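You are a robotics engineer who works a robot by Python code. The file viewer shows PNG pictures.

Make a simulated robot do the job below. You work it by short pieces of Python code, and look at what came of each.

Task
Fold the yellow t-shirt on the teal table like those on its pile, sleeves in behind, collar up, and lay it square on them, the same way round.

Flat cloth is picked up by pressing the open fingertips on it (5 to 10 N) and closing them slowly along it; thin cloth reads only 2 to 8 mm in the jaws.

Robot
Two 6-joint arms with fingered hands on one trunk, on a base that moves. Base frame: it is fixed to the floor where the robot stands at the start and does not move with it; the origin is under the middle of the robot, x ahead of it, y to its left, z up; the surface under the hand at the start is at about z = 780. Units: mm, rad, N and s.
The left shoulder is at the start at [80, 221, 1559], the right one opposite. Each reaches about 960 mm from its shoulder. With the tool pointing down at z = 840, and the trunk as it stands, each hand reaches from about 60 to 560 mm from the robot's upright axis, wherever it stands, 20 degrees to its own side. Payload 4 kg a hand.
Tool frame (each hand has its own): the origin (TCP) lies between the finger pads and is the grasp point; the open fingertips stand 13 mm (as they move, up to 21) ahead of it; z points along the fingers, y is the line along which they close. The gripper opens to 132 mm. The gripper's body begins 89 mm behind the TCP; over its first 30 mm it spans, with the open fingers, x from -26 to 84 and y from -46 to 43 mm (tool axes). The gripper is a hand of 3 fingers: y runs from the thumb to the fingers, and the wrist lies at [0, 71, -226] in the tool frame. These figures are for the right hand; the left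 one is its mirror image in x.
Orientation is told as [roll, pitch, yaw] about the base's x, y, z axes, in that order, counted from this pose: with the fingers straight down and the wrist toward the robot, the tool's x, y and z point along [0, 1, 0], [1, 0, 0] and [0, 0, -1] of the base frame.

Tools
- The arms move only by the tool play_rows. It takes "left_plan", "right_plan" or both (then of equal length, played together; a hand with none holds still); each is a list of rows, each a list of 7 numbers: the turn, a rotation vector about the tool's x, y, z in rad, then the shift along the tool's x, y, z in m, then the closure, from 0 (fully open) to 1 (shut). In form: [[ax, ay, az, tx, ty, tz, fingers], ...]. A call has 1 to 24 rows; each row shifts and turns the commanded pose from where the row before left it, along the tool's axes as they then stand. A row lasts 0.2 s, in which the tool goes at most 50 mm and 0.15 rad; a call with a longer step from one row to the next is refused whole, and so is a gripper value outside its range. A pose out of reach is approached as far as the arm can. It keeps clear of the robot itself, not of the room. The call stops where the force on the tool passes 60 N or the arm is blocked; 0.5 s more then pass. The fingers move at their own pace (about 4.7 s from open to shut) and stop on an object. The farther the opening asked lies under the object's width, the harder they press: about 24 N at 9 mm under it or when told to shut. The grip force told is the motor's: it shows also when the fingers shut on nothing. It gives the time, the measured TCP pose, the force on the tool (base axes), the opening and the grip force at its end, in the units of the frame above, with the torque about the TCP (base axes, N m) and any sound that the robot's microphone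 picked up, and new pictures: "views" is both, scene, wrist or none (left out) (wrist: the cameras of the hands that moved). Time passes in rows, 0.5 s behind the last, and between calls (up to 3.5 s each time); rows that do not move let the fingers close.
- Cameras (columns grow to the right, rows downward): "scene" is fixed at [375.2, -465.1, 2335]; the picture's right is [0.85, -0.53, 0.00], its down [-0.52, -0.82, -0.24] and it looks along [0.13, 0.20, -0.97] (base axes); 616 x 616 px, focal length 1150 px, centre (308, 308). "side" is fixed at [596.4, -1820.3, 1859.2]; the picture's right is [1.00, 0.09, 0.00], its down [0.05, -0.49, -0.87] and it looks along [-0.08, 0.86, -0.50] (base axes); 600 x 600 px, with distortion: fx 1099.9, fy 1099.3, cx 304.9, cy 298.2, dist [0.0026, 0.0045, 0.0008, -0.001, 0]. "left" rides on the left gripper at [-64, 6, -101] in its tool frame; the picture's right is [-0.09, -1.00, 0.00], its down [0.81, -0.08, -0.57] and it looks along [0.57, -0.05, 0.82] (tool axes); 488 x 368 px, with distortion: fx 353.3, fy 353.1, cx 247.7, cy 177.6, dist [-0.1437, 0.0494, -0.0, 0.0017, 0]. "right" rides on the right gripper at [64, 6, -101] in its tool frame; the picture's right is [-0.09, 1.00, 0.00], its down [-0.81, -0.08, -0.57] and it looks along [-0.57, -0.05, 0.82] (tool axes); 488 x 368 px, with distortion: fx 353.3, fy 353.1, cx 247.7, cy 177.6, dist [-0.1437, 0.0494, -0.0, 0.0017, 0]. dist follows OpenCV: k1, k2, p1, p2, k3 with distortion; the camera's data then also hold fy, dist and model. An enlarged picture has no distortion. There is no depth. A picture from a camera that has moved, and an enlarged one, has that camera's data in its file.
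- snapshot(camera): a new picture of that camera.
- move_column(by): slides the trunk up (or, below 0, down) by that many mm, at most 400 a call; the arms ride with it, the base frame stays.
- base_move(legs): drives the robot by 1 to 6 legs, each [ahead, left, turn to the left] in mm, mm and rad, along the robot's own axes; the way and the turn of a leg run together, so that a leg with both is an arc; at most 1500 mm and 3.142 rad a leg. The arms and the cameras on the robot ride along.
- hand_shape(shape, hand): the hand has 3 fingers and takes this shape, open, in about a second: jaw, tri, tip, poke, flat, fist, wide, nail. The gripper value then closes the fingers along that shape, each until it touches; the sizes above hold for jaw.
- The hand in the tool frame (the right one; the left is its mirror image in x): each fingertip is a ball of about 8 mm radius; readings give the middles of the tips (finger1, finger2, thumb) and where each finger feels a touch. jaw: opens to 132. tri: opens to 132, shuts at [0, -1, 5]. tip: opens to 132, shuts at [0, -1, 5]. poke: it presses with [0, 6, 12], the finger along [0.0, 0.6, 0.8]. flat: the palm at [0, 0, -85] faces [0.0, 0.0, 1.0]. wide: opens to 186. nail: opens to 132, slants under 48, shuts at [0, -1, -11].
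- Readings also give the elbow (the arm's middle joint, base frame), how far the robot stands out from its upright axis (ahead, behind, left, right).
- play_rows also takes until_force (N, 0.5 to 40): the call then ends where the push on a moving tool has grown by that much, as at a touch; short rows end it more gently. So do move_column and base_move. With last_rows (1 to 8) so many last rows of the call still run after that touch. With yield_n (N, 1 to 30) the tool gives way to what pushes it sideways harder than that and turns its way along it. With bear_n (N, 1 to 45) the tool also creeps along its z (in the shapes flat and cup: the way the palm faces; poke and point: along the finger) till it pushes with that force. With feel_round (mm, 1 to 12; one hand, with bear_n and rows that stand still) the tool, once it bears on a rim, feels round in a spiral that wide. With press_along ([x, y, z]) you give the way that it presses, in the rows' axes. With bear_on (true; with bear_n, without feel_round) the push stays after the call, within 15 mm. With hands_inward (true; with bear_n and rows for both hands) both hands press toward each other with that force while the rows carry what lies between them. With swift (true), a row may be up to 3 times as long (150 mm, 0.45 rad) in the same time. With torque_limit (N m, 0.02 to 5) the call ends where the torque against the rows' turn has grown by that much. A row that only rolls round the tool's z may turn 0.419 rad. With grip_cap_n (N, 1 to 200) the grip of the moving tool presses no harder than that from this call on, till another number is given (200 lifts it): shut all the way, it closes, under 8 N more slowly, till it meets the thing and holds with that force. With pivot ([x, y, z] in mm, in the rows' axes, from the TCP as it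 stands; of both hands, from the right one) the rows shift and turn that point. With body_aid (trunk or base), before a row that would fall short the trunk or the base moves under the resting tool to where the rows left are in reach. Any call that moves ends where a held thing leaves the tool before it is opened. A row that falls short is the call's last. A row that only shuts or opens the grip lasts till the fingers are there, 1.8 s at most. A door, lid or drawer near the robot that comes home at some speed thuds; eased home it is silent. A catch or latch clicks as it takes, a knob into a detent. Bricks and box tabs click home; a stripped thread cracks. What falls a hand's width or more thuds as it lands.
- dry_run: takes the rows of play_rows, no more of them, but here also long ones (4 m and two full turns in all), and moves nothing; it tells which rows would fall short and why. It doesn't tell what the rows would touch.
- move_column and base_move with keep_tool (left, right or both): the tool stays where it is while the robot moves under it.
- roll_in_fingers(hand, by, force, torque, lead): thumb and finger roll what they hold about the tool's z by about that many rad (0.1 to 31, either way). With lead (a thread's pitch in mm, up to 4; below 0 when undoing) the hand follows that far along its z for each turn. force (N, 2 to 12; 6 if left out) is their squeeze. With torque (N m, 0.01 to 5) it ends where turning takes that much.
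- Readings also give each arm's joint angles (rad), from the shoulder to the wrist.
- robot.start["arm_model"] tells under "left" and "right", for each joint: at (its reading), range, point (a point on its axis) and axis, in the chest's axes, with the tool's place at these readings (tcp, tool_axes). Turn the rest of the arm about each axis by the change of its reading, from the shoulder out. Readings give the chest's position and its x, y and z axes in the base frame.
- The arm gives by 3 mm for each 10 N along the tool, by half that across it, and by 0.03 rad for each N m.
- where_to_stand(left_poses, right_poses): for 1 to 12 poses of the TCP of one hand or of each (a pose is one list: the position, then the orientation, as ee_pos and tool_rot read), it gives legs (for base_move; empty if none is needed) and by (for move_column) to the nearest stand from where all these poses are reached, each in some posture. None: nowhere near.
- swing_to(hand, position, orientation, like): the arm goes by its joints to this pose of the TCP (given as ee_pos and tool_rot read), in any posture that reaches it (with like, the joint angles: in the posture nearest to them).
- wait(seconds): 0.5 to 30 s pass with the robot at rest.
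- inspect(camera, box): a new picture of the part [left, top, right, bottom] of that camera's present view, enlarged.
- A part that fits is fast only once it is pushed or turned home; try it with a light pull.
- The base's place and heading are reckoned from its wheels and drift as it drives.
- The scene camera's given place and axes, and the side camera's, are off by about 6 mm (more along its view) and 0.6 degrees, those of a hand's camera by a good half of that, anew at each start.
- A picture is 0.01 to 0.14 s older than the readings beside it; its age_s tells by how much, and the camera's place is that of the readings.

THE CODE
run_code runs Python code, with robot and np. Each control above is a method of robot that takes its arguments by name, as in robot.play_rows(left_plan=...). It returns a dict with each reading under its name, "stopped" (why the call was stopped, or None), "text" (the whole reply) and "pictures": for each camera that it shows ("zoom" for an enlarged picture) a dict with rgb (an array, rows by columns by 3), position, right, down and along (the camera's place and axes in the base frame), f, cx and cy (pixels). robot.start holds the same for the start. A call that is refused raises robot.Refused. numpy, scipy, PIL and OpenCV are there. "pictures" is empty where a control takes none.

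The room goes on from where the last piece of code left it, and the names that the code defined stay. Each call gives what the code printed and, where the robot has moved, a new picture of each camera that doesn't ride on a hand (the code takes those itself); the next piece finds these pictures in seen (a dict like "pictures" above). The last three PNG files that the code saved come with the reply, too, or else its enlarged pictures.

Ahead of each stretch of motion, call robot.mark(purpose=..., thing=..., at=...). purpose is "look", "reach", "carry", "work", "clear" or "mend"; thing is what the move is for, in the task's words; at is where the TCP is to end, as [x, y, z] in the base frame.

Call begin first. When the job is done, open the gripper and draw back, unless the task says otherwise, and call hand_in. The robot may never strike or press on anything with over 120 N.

Request:
begin()

```text
The code runs in /workdir/runs/start0.
t: 0.0
left_ee_pos: [565.0, -48.0, 977.9]
left_tool_rot: [0.002, 0.002, 0.0]
left_contact_force: [0.0, 0.0, 0.0]
left_wrist_torque: [0.0, 0.0, 0.0]
left_finger_gap: 131.9
left_finger_force: 0.1
left_shape: jaw
left_fingertips: [[-12.8, 74.0, 4.6], [12.3, 73.8, 4.9], [0.4, -75.0, 3.7]]
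left_joint angles: [-0.452, 0.766, 0.0, 0.593, 0.311, -1.986, 0.485]
left_elbow: [338.0, 95.0, 1315.0]
right_ee_pos: [600.1, -221.8, 942.3]
right_tool_rot: [0.0, 0.002, 0.0]
right_contact_force: [0.0, 0.0, 0.0]
right_wrist_torque: [0.0, 0.0, 0.0]
right_finger_gap: 131.9
right_finger_force: 0.1
right_shape: jaw
right_fingertips: [[12.3, 74.2, 5.2], [-11.6, 74.4, 4.7], [-0.3, -75.0, 4.1]]
right_joint angles: [0.0, 0.677, 0.0, 0.648, 0.0, -2.023, 0.0]
right_elbow: [345.0, -221.0, 1290.0]
trunk travel left (down, up): [-811.0, 29.0]
robot x, y, heading: [-2.2, 2.3, -0.002]
stands out: [730.0, 290.0, 320.0, 290.0]
chest position: [5.5, -1.2, 1558.4]
chest axes: [[1.0, 0.0, -0.0035], [0.0, 1.0, 0.0008], [0.0035, -0.0008, 1.0]]
at 0 s; pictures: scene, side
```

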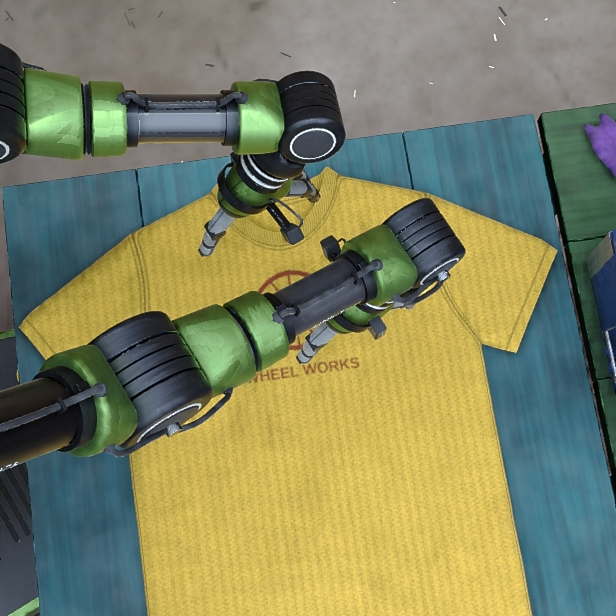

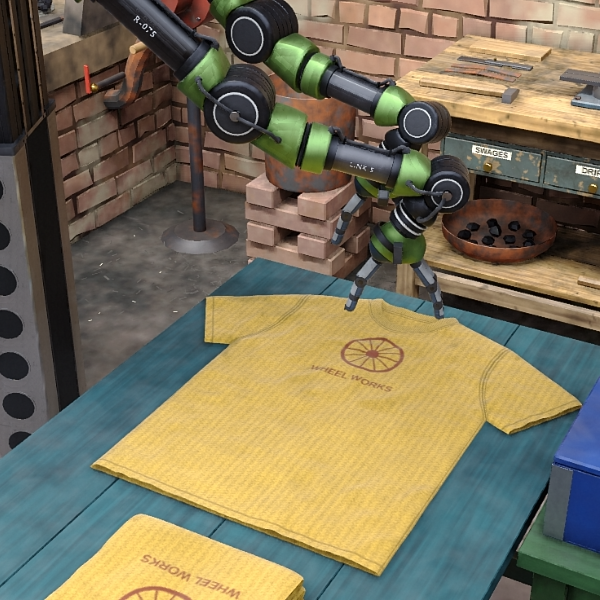

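```python
import numpy as np, cv2
from PIL import Image
print(robot.start.keys())
print(robot.start['text'] if 'text' in robot.start else '')
print(robot.start['arm_model'])
P={}
for c in ['scene','side','left','right']:
    r=robot.snapshot(camera=c)
    P[c]=r['pictures'][c]
    print(c,{k:(v if k!='rgb' else v.shape) for k,v in P[c].items()})
Image.fromarray(P['left']['rgb']).resize((976,736),Image.LANCZOS).save('l.png')
Image.fromarray(P['right']['rgb']).resize((976,736),Image.LANCZOS).save('r.png')
Image.fromarray(P['side']['rgb']).resize((1200,1200),Image.LANCZOS).save('s.png')
```

```text
dict_keys(['stopped', 'text', 't', 'left_ee_pos', 'left_tool_rot', 'left_contact_force', 'left_wrist_torque', 'left_finger_gap', 'left_finger_force', 'left_shape', 'left_fingertips', 'left_joint angles', 'left_elbow', 'right_ee_pos', 'right_tool_rot', 'right_contact_force', 'right_wrist_torque', 'right_finger_gap', 'right_finger_force', 'right_shape', 'right_fingertips', 'right_joint angles', 'right_elbow', 'trunk travel left (down, up)', 'robot x, y, heading', 'stands out', 'chest position', 'chest axes', 'pictures', 'arm_model'])
t: 0.0
left_ee_pos: [565.0, -48.0, 977.9]
left_tool_rot: [0.002, 0.002, 0.0]
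left_contact_force: [0.0, 0.0, 0.0]
left_wrist_torque: [0.0, 0.0, 0.0]
left_finger_gap: 131.9
left_finger_force: 0.1
left_shape: jaw
left_fingertips: [[-12.8, 74.0, 4.6], [12.3, 73.8, 4.9], [0.4, -75.0, 3.7]]
left_joint angles: [-0.452, 0.766, 0.0, 0.593, 0.311, -1.986, 0.485]
left_elbow: [338.0, 95.0, 1315.0]
right_ee_pos: [600.1, -221.8, 942.3]
right_tool_rot: [0.0, 0.002, 0.0]
right_contact_force: [0.0, 0.0, 0.0]
right_wrist_torque: [0.0, 0.0, 0.0]
right_finger_gap: 131.9
right_finger_force: 0.1
right_shape: jaw
right_fingertips: [[12.3, 74.2, 5.2], [-11.6, 74.4, 4.7], [-0.3, -75.0, 4.1]]
right_joint angles: [0.0, 0.677, 0.0, 0.648, 0.0, -2.023, 0.0]
right_elbow: [345.0, -221.0, 1290.0]
trunk travel left (down, up): [-811.0, 29.0]
robot x, y, heading: [-2.2, 2.3, -0.002]
stands out: [730.0, 290.0, 320.0, 290.0]
chest position: [5.5, -1.2, 1558.4]
chest axes: [[1.0, 0.0, -0.0035], [0.0, 1.0, 0.0008], [0.0035, -0.0008, 1.0]]
{'left': {'at': [-0.45239, 0.76603, 0.0, 0.59324, 0.31084, -1.98636, 0.48573], 'range': [[-1.8675, 1.8675], [-1.15192, 2.16421], [0.0, 0.0], [0.03491, 2.56563], [-2.86234, 2.86234], [-2.00713, 2.00713], [-3.00197, 3.00197]], 'point': [[74.2, 222.1, 103.8], [74.5, 222.0, 0.2], [145.0, 187.9, -80.6], [333.8, 96.2, -242.7], [423.1, 52.9, -302.4], [627.7, -46.5, -350.5], [583.0, -46.5, -404.3]], 'axis': [[-0.0035, 0.0008, 1.0], [-0.4372, -0.8994, -0.0008], [0.0, 0.0, 0.0], [-0.4372, -0.8994, -0.0008], [-0.8801, 0.4276, 0.2065], [-0.3596, -0.8841, 0.2984], [0.639, -0.0003, 0.7692]], 'slides': [False, False, False, False, False, False, False], 'tcp': [558.1, -46.5, -576.4], 'tool_axes': [[0.0005, 1.0, 0.0], [1.0, -0.0005, 0.0049], [0.0049, -0.0001, -1.0]]}, 'right': {'at': [0.00035, 0.67754, 0.0, 0.64822, 0.0, -2.02266, 0.00052], 'range': [[-1.8675, 1.8675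], [-1.15192, 2.16421], [0.0, 0.0], [0.03491, 2.56563], [-2.86234, 2.86234], [-2.00713, 2.00713], [-3.00197, 3.00197]], 'point': [[74.2, -219.5, 104.2], [74.5, -219.6, 0.6], [145.4, -219.7, -86.8], [340.1, -219.9, -266.9], [437.3, -220.0, -329.9], [663.1, -220.2, -385.5], [618.4, -220.2, -439.4]], 'axis': [[0.0035, -0.0008, -1.0], [-0.0004, -1.0, 0.0008], [0.0, 0.0, 0.0], [-0.0004, -1.0, 0.0008], [0.971, -0.0006, -0.2392], [-0.0004, -1.0, 0.0007], [-0.6391, -0.0003, -0.7691]], 'slides': [False, False, False, False, False, False, False], 'tcp': [593.5, -220.3, -611.5], 'tool_axes': [[0.0009, 1.0, -0.0011], [1.0, -0.0009, 0.0048], [0.0048, -0.0011, -1.0]]}}
scene {'position': array([ 375.2, -465.1, 2335. ]), 'right': array([ 0.8462, -0.5329,  0.    ]), 'down': array([-0.5178, -0.8223, -0.236 ]), 'along': array([ 0.1257,  0.1997, -0.9718]), 'f': 1149.5, 'cx': 308.0, 'cy': 308.0, 'age_s': 0.07, 'rgb': (616, 616, 3)}
side {'position': array([  596.4, -1820.3,  1859.2]), 'right': array([0.9956, 0.0932, 0.    ]), 'down': array([ 0.0462, -0.4934, -0.8686]), 'along': array([-0.0809,  0.8648, -0.4956]), 'f': 1099.9, 'cx': 304.9, 'cy': 298.2, 'fy': 1099.3, 'dist': array([ 0.0026,  0.0045,  0.0008, -0.001 ,  0.    ]), 'model': 'radial', 'age_s': 0.083, 'rgb': (600, 600, 3)}
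left {'position': array([ 570.6, -112.8, 1079.6]), 'right': array([-9.957e-01, -9.170e-02,  9.000e-04]), 'down': array([-0.0745,  0.8142,  0.5757]), 'along': array([-0.0536,  0.5732, -0.8177]), 'f': 353.3, 'cx': 247.7, 'cy': 177.6, 'fy': 353.1, 'dist': array([-0.1437,  0.0494, -0.    ,  0.0017,  0.    ]), 'model': 'radial', 'age_s': 0.042, 'rgb': (368, 488, 3)}
right {'position': array([ 606.2, -157.5, 1042.8]), 'right': array([ 0.9955, -0.0941, -0.001 ]), 'down': array([-0.0764, -0.8141,  0.5758]), 'along': array([-0.0551, -0.5731, -0.8176]), 'f': 353.3, 'cx': 247.7, 'cy': 177.6, 'fy': 353.1, 'dist': array([-0.1437,  0.0494, -0.    ,  0.0017,  0.    ]), 'model': 'radial', 'age_s': 0.033, 'rgb': (368, 488, 3)}
at 0 s; pictures: l.png, r.png, s.png
```

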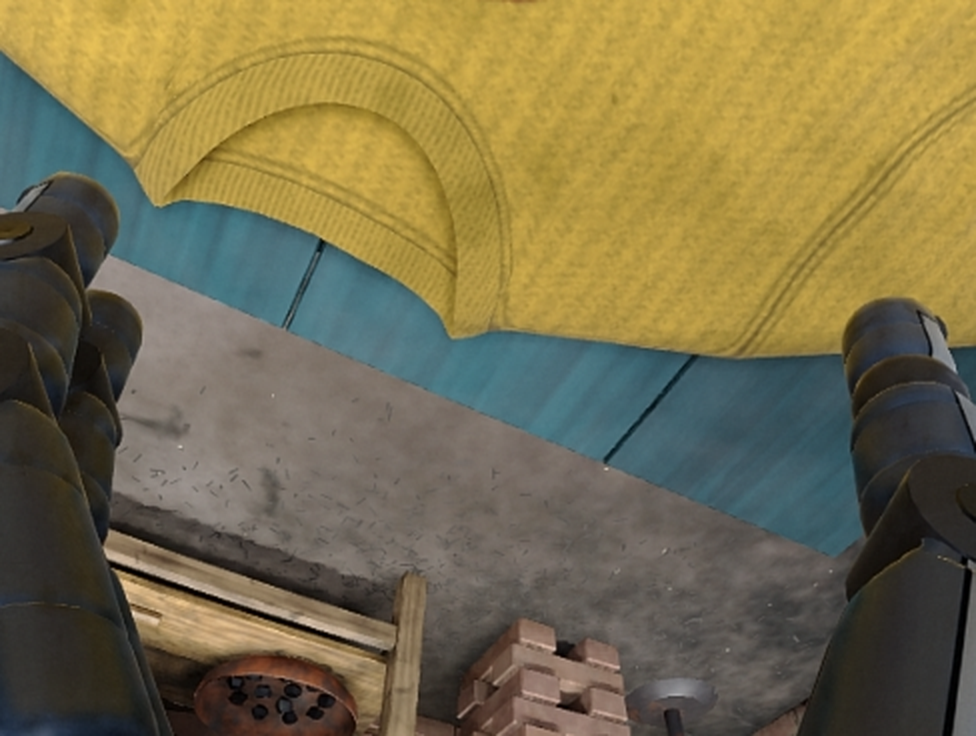

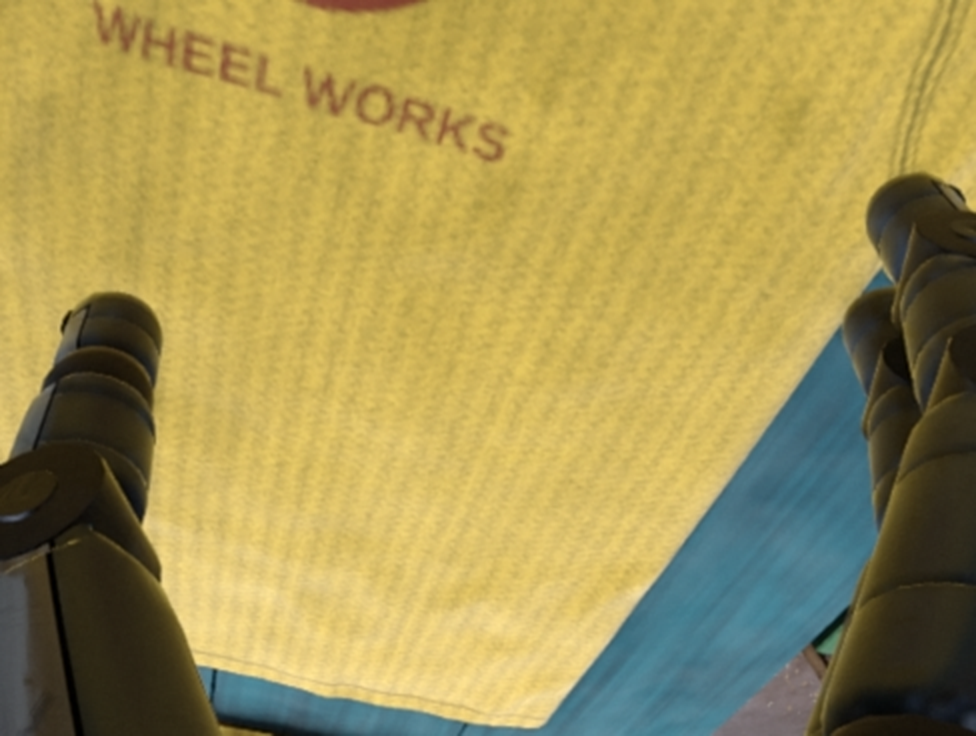

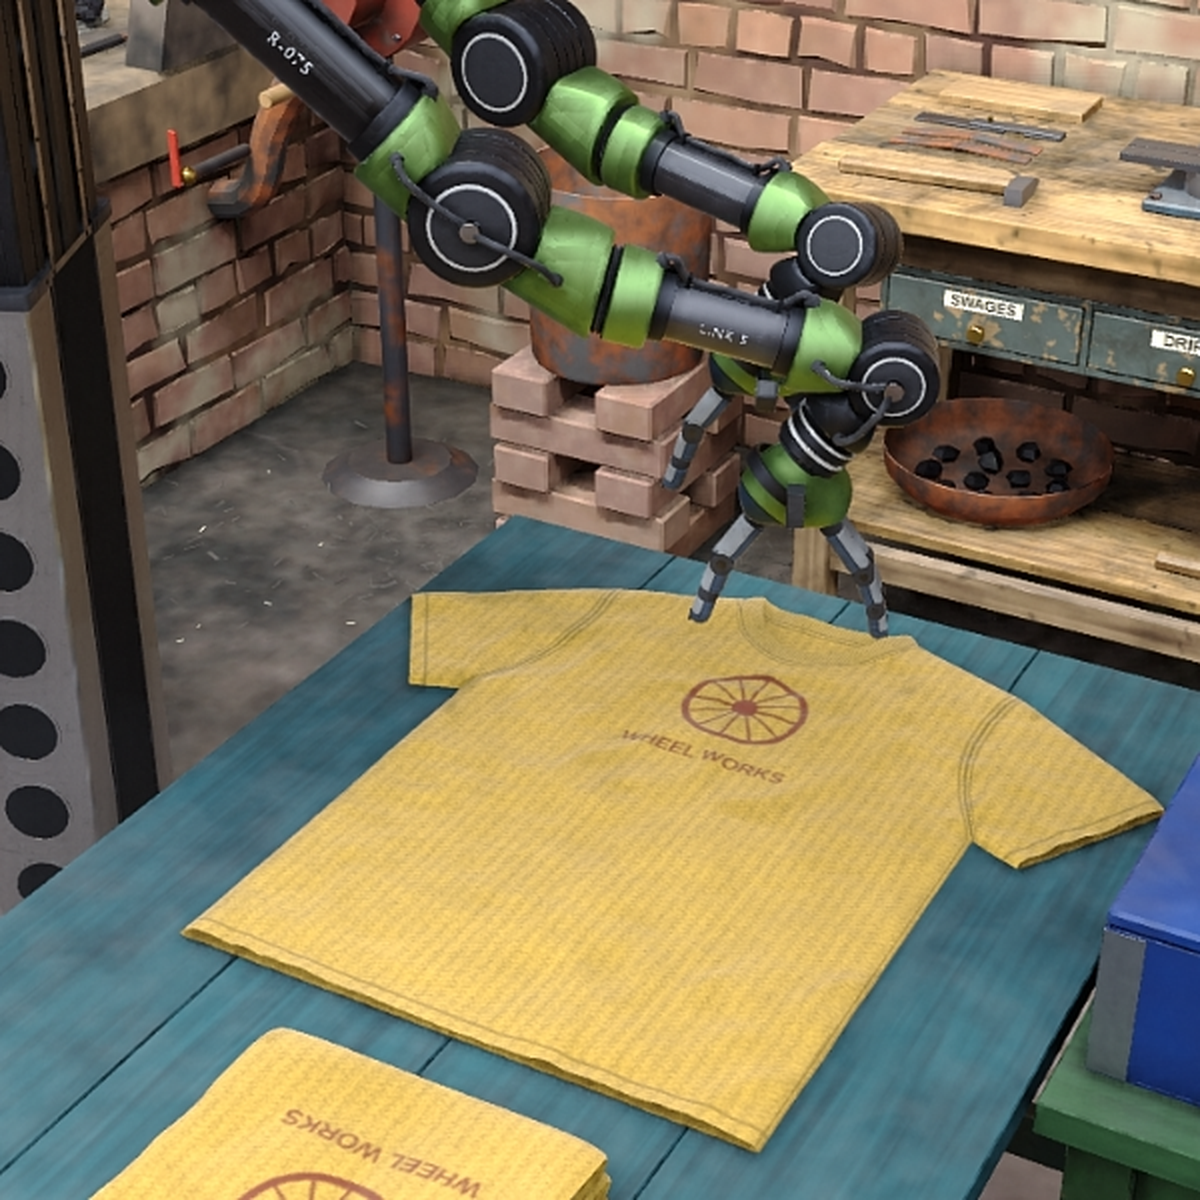

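```python
def proj(cam,X):
    X=np.asarray(X,float)
    d=X-cam['position']
    x=d@cam['right'];y=d@cam['down'];z=d@cam['along']
    x=x/z;y=y/z
    if cam.get('dist') is not None:
        k1,k2,p1,p2,k3=cam['dist']
        r2=x*x+y*y
        rad=1+k1*r2+k2*r2**2+k3*r2**3
        x,y=x*rad+2*p1*x*y+p2*(r2+2*x*x), y*rad+p1*(r2+2*y*y)+2*p2*x*y
    u=cam['cx']+cam['f']*x; v=cam['cy']+cam.get('fy',cam['f'])*y
    u=np.where(z>0,u,-1e4)
    return np.stack([u,v],-1)
def ray(cam,u,v):
    x=(u-cam['cx'])/cam['f'];y=(v-cam['cy'])/cam.get('fy',cam['f'])
    if cam.get('dist') is not None:
        p=cv2.undistortPoints(np.array([[[x,y]]],float),np.eye(3),np.array(cam['dist']))[0,0]
        x,y=p
    d=cam['along']+x*cam['right']+y*cam['down']
    return d/np.linalg.norm(d)
def bp(cam,u,v,z=780):
    d=ray(cam,u,v); t=(z-cam['position'][2])/d[2]
    return cam['position']+t*d
def tri(obs):
    A=np.zeros((3,3));b=np.zeros(3)
    for cam,u,v in obs:
        d=ray(cam,u,v);M=np.eye(3)-np.outer(d,d);A+=M;b+=M@cam['position']
    X=np.linalg.solve(A,b)
    return X,[np.round(proj(c,X)-[u,v],1) for c,u,v in obs]
def ortho(cam,x0,x1,y0,y1,z=780,s=1.0,grid=100):
    xs=np.arange(x0,x1,1/s);ys=np.arange(y1,y0,-1/s)
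    XX,YY=np.meshgrid(xs,ys)
    uv=proj(cam,np.stack([XX,YY,np.full_like(XX,z)],-1)).astype(np.float32)
    im=cv2.remap(cam['rgb'],uv[...,0],uv[...,1],cv2.INTER_CUBIC)
    im=np.ascontiguousarray(im)
    if grid:
        for x in range(int(np.ceil(x0/grid))*grid,int(x1),grid):
            c=int((x-x0)*s);cv2.line(im,(c,0),(c,im.shape[0]),(255,255,255),1);cv2.putText(im,str(x),(c+2,12),0,0.4,(255,0,0),1)
        for y in range(int(np.ceil(y0/grid))*grid,int(y1),grid):
            c=int((y1-y)*s);cv2.line(im,(0,c),(im.shape[1],c),(255,255,255),1);cv2.putText(im,str(y),(2,c-2),0,0.4,(255,0,0),1)
    return im
def save(im,n): Image.fromarray(im).save(n)
save(ortho(P['side'],-200,1200,-1200,300,s=0.8),'o1.png')
save(ortho(P['scene'],-200,1200,-1200,300,s=0.8),'o2.png')
z=robot.inspect(camera='side',box=[30,480,330,600])['pictures']['zoom']
print(z['rgb'].shape)
save(z['rgb'],'z.png')
```

```text
(600, 600, 3)
at 0 s; pictures: o1.png, o2.png, z.png
```

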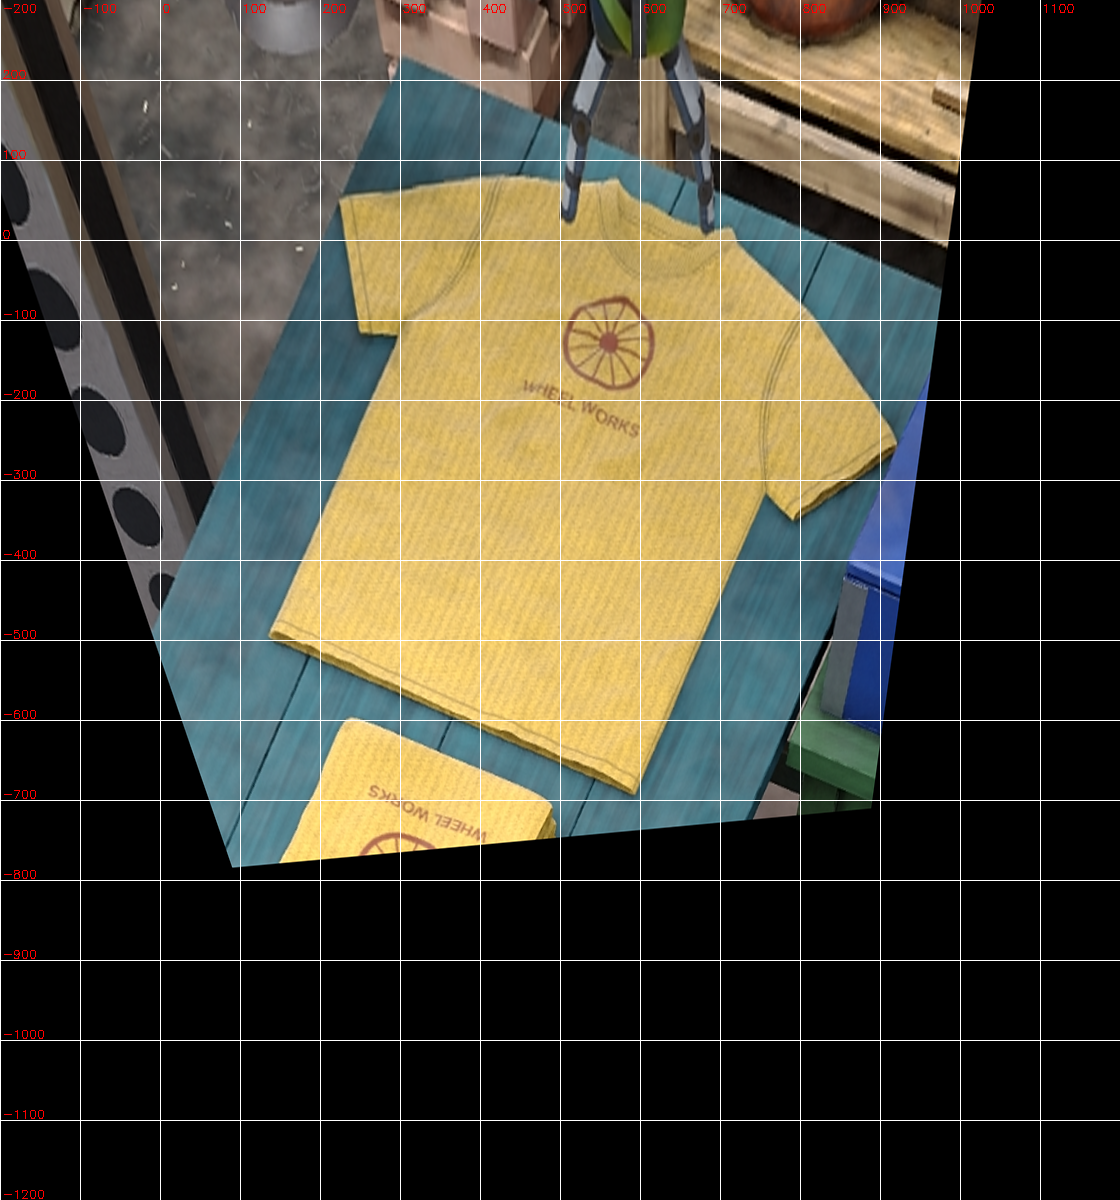

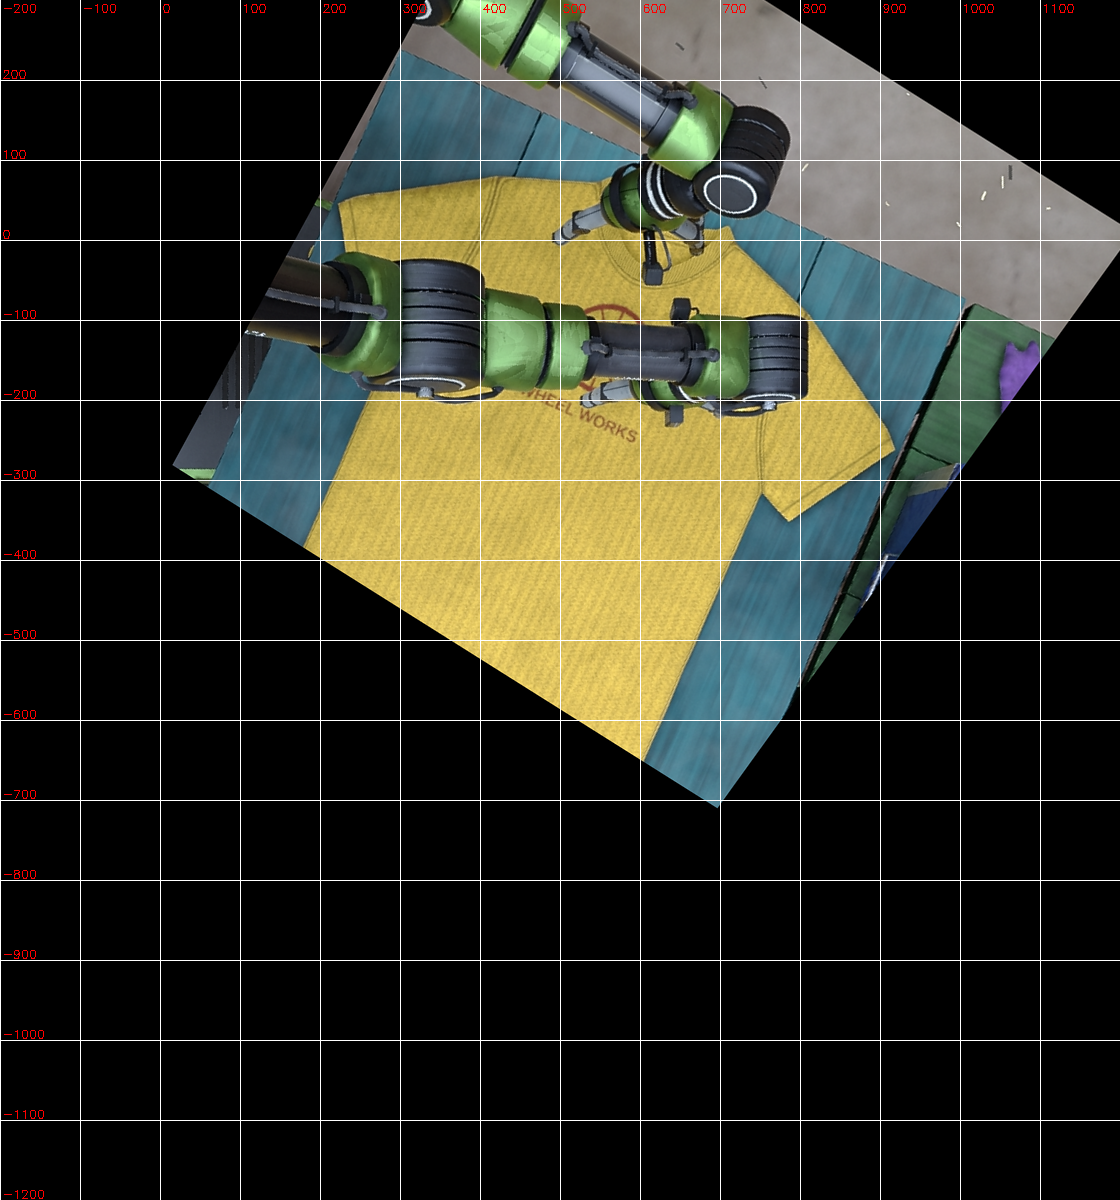

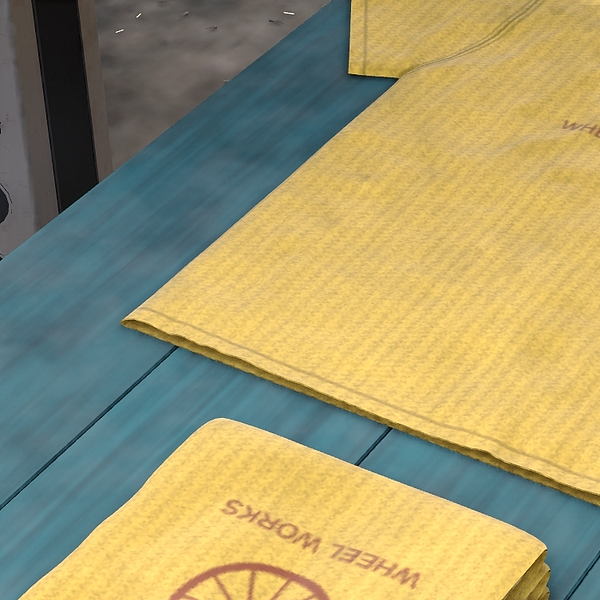

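```python
TH=np.radians(-23.3)
def setframe(th):
    global TH,U,V,RT
    TH=th;U=np.array([np.cos(th),np.sin(th),0]);V=np.array([-np.sin(th),np.cos(th),0]);RT=np.stack([U,V,[0,0,1]],1)
setframe(TH)
def T2B(p): return np.asarray(p,float)@RT.T
def B2T(p): return np.asarray(p,float)@RT
def orthoT(cam,u0,u1,v0,v1,z=780,s=1.0,grid=100):
    us=np.arange(u0,u1,1/s);vs=np.arange(v1,v0,-1/s)
    UU,VV=np.meshgrid(us,vs)
    X=T2B(np.stack([UU,VV,np.full_like(UU,z)],-1))
    uv=proj(cam,X).astype(np.float32)
    if cam.get('dist') is not None:
        d=X-cam['position'];zz=d@cam['along'];r=np.hypot(d@cam['right'],d@cam['down'])/np.maximum(zz,1e-6)
        uv[r>1.2]=-100
    im=np.ascontiguousarray(cv2.remap(cam['rgb'],uv[...,0],uv[...,1],cv2.INTER_CUBIC))
    if grid:
        ov=im.copy()
        for x in range(int(np.ceil(u0/grid))*grid,int(u1),grid):
            c=int(round((x-u0)*s));cv2.line(ov,(c,0),(c,im.shape[0]),(255,255,255),1)
        for y in range(int(np.ceil(v0/grid))*grid,int(v1),grid):
            c=int(round((v1-y)*s));cv2.line(ov,(0,c),(im.shape[1],c),(255,255,255),1)
        im=cv2.addWeighted(im,0.6,ov,0.4,0)
        for x in range(int(np.ceil(u0/grid))*grid,int(u1),grid):
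            cv2.putText(im,str(x),(int((x-u0)*s)+2,12),0,0.4,(255,0,0),1)
        for y in range(int(np.ceil(v0/grid))*grid,int(v1),grid):
            cv2.putText(im,str(y),(2,int((v1-y)*s)-2),0,0.4,(255,0,0),1)
    return im
save(orthoT(P['side'],100,1050,-700,400,z=783,s=1.1),'o1.png')
save(orthoT(P['scene'],100,1050,-700,400,z=783,s=1.1),'o2.png')
z=robot.inspect(camera='side',box=[220,510,320,600])['pictures']['zoom']
ZP=z
save(z['rgb'],'z.png')
```

```text
at 0 s; pictures: o1.png, o2.png, z.png
```

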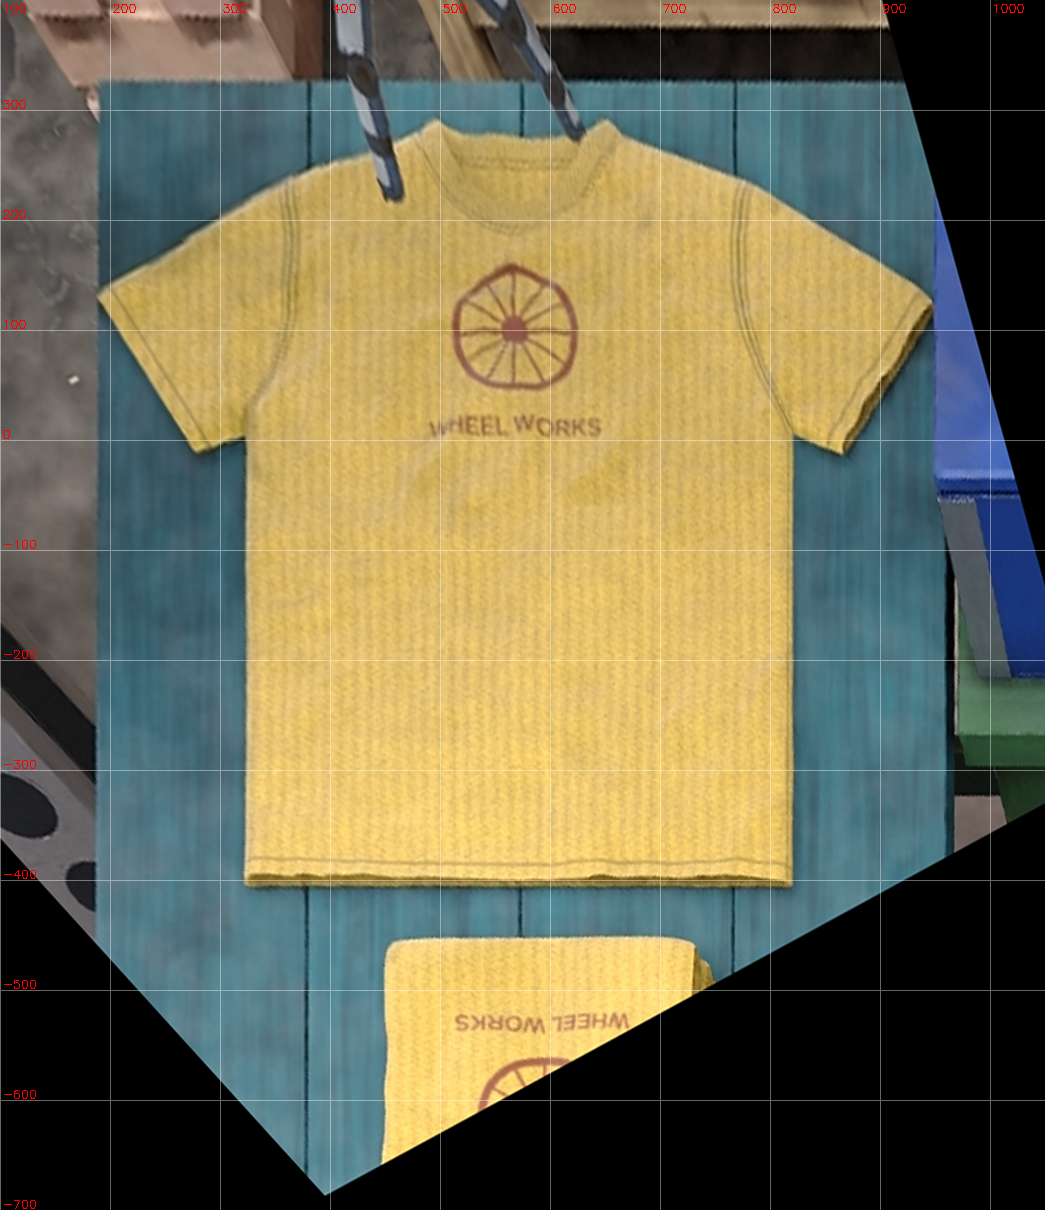

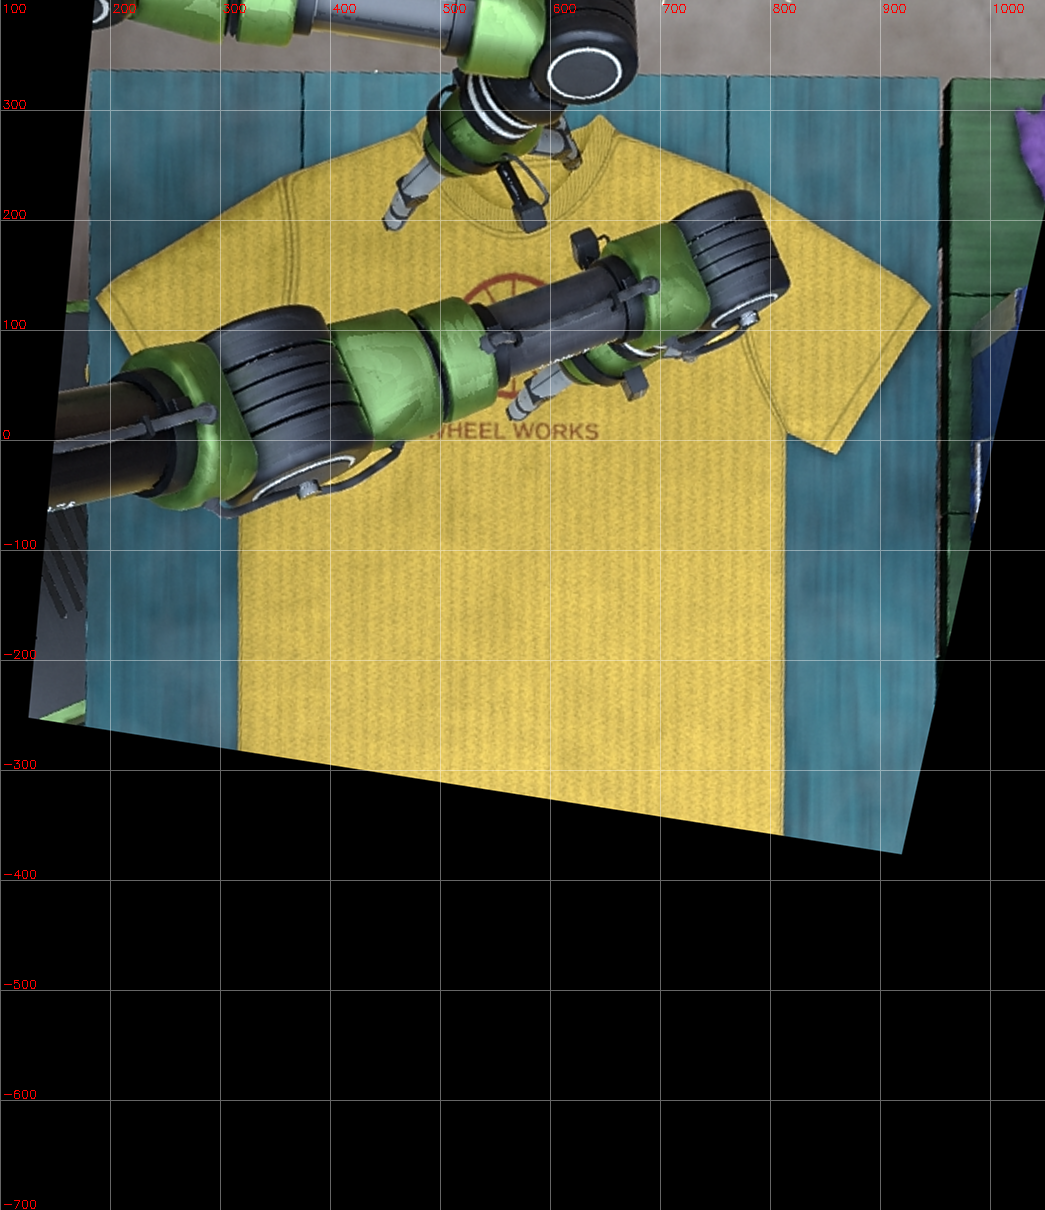

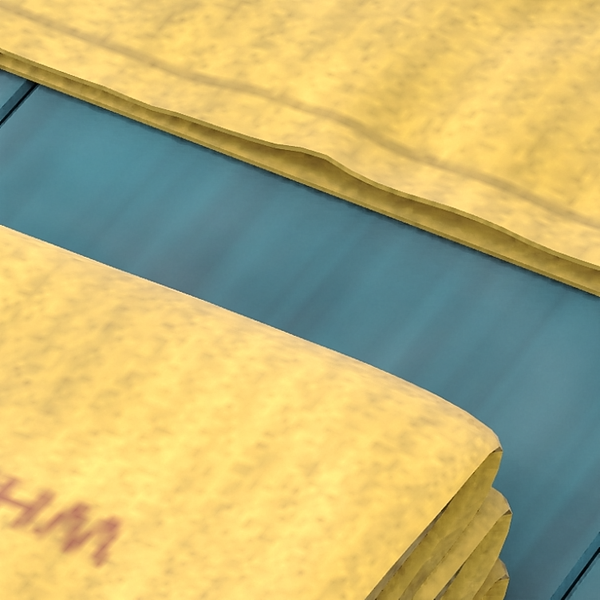

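```python
from scipy.spatial.transform import Rotation as Rot
from scipy.optimize import least_squares
AM=robot.start['arm_model']
IDX=[0,1,3,4,5,6]
def rodr(a,t):
    K=np.array([[0,-a[2],a[1]],[a[2],0,-a[0]],[-a[1],a[0],0]])
    return np.eye(3)+np.sin(t)*K+(1-np.cos(t))*K@K
MOD={}
for h in AM:
    m=AM[h]
    ax=np.array(m['axis'])[IDX];ax/=np.linalg.norm(ax,axis=1)[:,None]
    MOD[h]=dict(q0=np.array(m['at'])[IDX],lim=np.array(m['range'])[IDX],pt=np.array(m['point'])[IDX],ax=ax,tcp=np.array(m['tcp']),R=Rot.from_matrix(np.array(m['tool_axes']).T).as_matrix())
def fk(h,q,full=False):
    m=MOD[h];R=np.eye(3);t=np.zeros(3);pts=[];axs=[]
    for i in range(6):
        pts.append(R@m['pt'][i]+t);axs.append(R@m['ax'][i])
        Ri=rodr(m['ax'][i],q[i]-m['q0'][i]);ti=m['pt'][i]-Ri@m['pt'][i]
        t=R@ti+t;R=R@Ri
    p=R@m['tcp']+t;Rt=R@m['R']
    return (p,Rt,np.array(pts),np.array(axs)) if full else (p,Rt)
def ik(h,p,R,q,it=60):
    m=MOD[h];q=np.array(q,float)
    for k in range(it):
        pp,RR,pts,axs=fk(h,q,True)
        e=np.r_[(p-pp)/300,Rot.from_matrix(R@RR.T).as_rotvec()]
        if np.linalg.norm(e)<1e-4:break
        J=np.vstack([np.cross(axs,pp-pts).T/300,axs.T])
        dq=J.T@np.linalg.solve(J@J.T+1e-3*np.eye(6),e)
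        n=np.abs(dq).max()
        if n>0.4:dq*=0.4/n
        q=q+dq
    return q,np.linalg.norm(e)
def margin(h,q):
    l=MOD[h]['lim'];return np.minimum(q-l[:,0],l[:,1]-q)
R0=np.array([[0,1,0],[1,0,0],[0,0,-1.]]).T
def rpy2R(rpy): return Rot.from_euler('xyz',rpy).as_matrix()@R0
def R2rpy(R): return Rot.from_matrix(R@R0.T).as_euler('xyz')
def Rz(d): return Rot.from_euler('z',d,degrees=True).as_matrix()
def Rx(d): return Rot.from_euler('x',d,degrees=True).as_matrix()
def Ry(d): return Rot.from_euler('y',d,degrees=True).as_matrix()
def allik(h,p,R):
    sols=[]
    sh=MOD[h]['pt'][1];w=p+R@np.array([0,71,-226.])
    a=np.arctan2(w[1]-sh[1],w[0]-sh[0])*(1 if h=='left' else -1)
    for q4,q5,q6 in [(0,-1.2,0),(0,-1.2,2.5),(0,-1.2,-2.5),(2.5,1.2,0),(-2.5,1.2,0),(2.5,1.2,2.5),(-2.5,1.2,-2.5),(2.5,1.2,-2.5),(-2.5,1.2,2.5),(0,1,0)]:
        q,e=ik(h,p,R,[a,0.6,1.2,q4,q5,q6])
        if e<1e-3:
            q=(q+np.pi)%(2*np.pi)-np.pi
            if q[2]>0 and not any(np.abs(q-s).max()<0.02 for s in sols): sols.append(q)
    return sols
for h in MOD:
    print(h,np.round(fk(h,np.zeros(6),True)[2]),np.round(fk(h,np.zeros(6))[0]))
np.set_printoptions(precision=2,suppress=True,linewidth=170)
# left arm, robot square to table; feasibility by yaw
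def best(h,p,R,zc):
    s=allik(h,np.array(p,float)-[5,0,zc],R)
    if not s: return None
    return max(s,key=lambda q:margin(h,q).min())
for name,p in [('pick',(432,320,790)),('high',(260,320,1300)),('high2',(400,320,1300)),('mid',(500,320,1050)),('lay',(748,320,800))]:
    for zc in [1350,1560]:
        out=[]
        for yaw in range(-180,180,30):
            q=best('left',p,Rz(yaw)@R0,zc)
            out.append('  -- ' if q is None else '%5.2f'%margin('left',q).min())
        print(name,zc,' '.join(out))
```

```text
left [[  74.  222.  104.]
 [  75.  222.    0.]
 [ 114.  222. -375.]
 [  76.  222. -484.]
 [  77.  222. -717.]
 [  77.  221. -787.]] [ 169.  221. -935.]
right [[  74. -220.  104.]
 [  75. -220.    1.]
 [ 114. -220. -374.]
 [  76. -220. -484.]
 [  77. -220. -716.]
 [  77. -220. -786.]] [ 169. -220. -934.]
pick 1350  0.22  0.19  0.60  0.31 -0.01 -0.27 -0.44 -0.44 -0.28 -0.02  0.29  0.61
pick 1560  0.49  0.45  1.10  0.80  0.52  0.35  0.27  0.27  0.34  0.51  0.78  1.10
high 1350 -0.64 -0.97 -0.59 -0.30 -0.17 -0.13 -0.13 -0.14 -0.13 -0.13 -0.18 -0.32
high 1560 -0.37 -0.41 -0.37 -0.40 -0.48 -0.59 -0.69 -0.73 -0.69 -0.59 -0.48 -0.39
high2 1350 -0.72 -0.74 -0.56 -0.43 -0.41 -0.46 -0.51 -0.51 -0.47 -0.42 -0.43 -0.54
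high2 1560 -0.16 -0.16 -0.21 -0.33 -0.50 -0.70 -0.89 -0.91 -0.73 -0.53 -0.35 -0.23
mid 1350  0.01  0.05 -0.01 -0.20 -0.43 -0.71 -0.98 -0.95 -0.67 -0.40 -0.17  0.01
mid 1560  0.13  0.20  0.51  0.21 -0.09 -0.35 -0.51 -0.50 -0.32 -0.06  0.25  0.54
lay 1350  0.08  0.42  0.48   --    --    --    --    --    --    --    --   0.64
lay 1560   --    --    --    --    --    --    --    --    --    --    --    --
at 0 s; pictures: none, as the robot has not moved
```

```python
print('left arm, TCP v=310 z=1300, chest 1585: margin by forward tilt (cols) ')
tilts=[0,15,30,45,60,75]
for yaw in [0,-150,150,180]:
    print('yaw',yaw,tilts)
    for u in [230,300,370,440,510,580]:
        out=[]
        for t in tilts:
            q=best('left',(u,310,1300),Ry(-t)@Rz(yaw)@R0,1585)
            out.append('  -- ' if q is None else '%5.2f'%margin('left',q).min())
        print('  ',u,' '.join(out))
save(orthoT(P['side'],-900,1200,-600,2000,z=0,s=0.4,grid=200),'o1.png')
z=robot.inspect(camera='side',box=[0,200,270,470])['pictures']['zoom'];save(z['rgb'],'z.png')
z=robot.inspect(camera='scene',box=[0,316,300,616])['pictures']['zoom'];save(z['rgb'],'z2.png')
```

```text
left arm, TCP v=310 z=1300, chest 1585: margin by forward tilt (cols) 
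yaw 0 [0, 15, 30, 45, 60, 75]
   230 -0.74 -0.88 -0.97 -0.64 -0.40 -0.32
   300 -0.82 -0.95 -0.98 -0.66 -0.37 -0.28
   370 -0.91 -1.01 -0.94 -0.65 -0.25 -0.22
   440 -0.99 -1.01 -0.86 -0.60 -0.23 -0.11
   510 -1.01 -0.93 -0.77 -0.53 -0.20  0.05
   580 -0.91 -0.81 -0.66 -0.44 -0.14  0.23
yaw -150 [0, 15, 30, 45, 60, 75]
   230 -0.47 -0.51 -0.43 -0.49 -0.67 -0.71
   300 -0.30 -0.40 -0.40 -0.30 -0.14  0.03
   370 -0.11 -0.24 -0.29 -0.24 -0.11  0.06
   440 -0.03 -0.05 -0.13 -0.12 -0.03  0.12
   510  0.06  0.14  0.05  0.03  0.09  0.23
   580  0.10  0.18  0.25  0.21  0.25  0.37
yaw 150 [0, 15, 30, 45, 60, 75]
   230 -0.36 -0.37 -0.31 -0.24 -0.29 -0.30
   300 -0.27 -0.29 -0.29 -0.20 -0.06  0.07
   370 -0.19 -0.15 -0.19 -0.15 -0.04  0.12
   440 -0.11  0.02 -0.05 -0.05  0.04  0.18
   510 -0.01  0.21  0.12  0.10  0.15  0.28
   580  0.10  0.31  0.31  0.27  0.31  0.42
yaw 180 [0, 15, 30, 45, 60, 75]
   230 -0.43 -0.45 -0.36 -0.30 -0.45 -0.48
   300 -0.28 -0.36 -0.35 -0.24 -0.09  0.09
   370 -0.10 -0.22 -0.25 -0.20 -0.06  0.11
   440 -0.02 -0.04 -0.11 -0.09  0.01  0.17
   510 -0.01  0.00  0.06  0.05  0.13  0.27
   580 -0.02 -0.01  0.04  0.15  0.28  0.41
at 0 s; pictures: o1.png, z.png, z2.png
```

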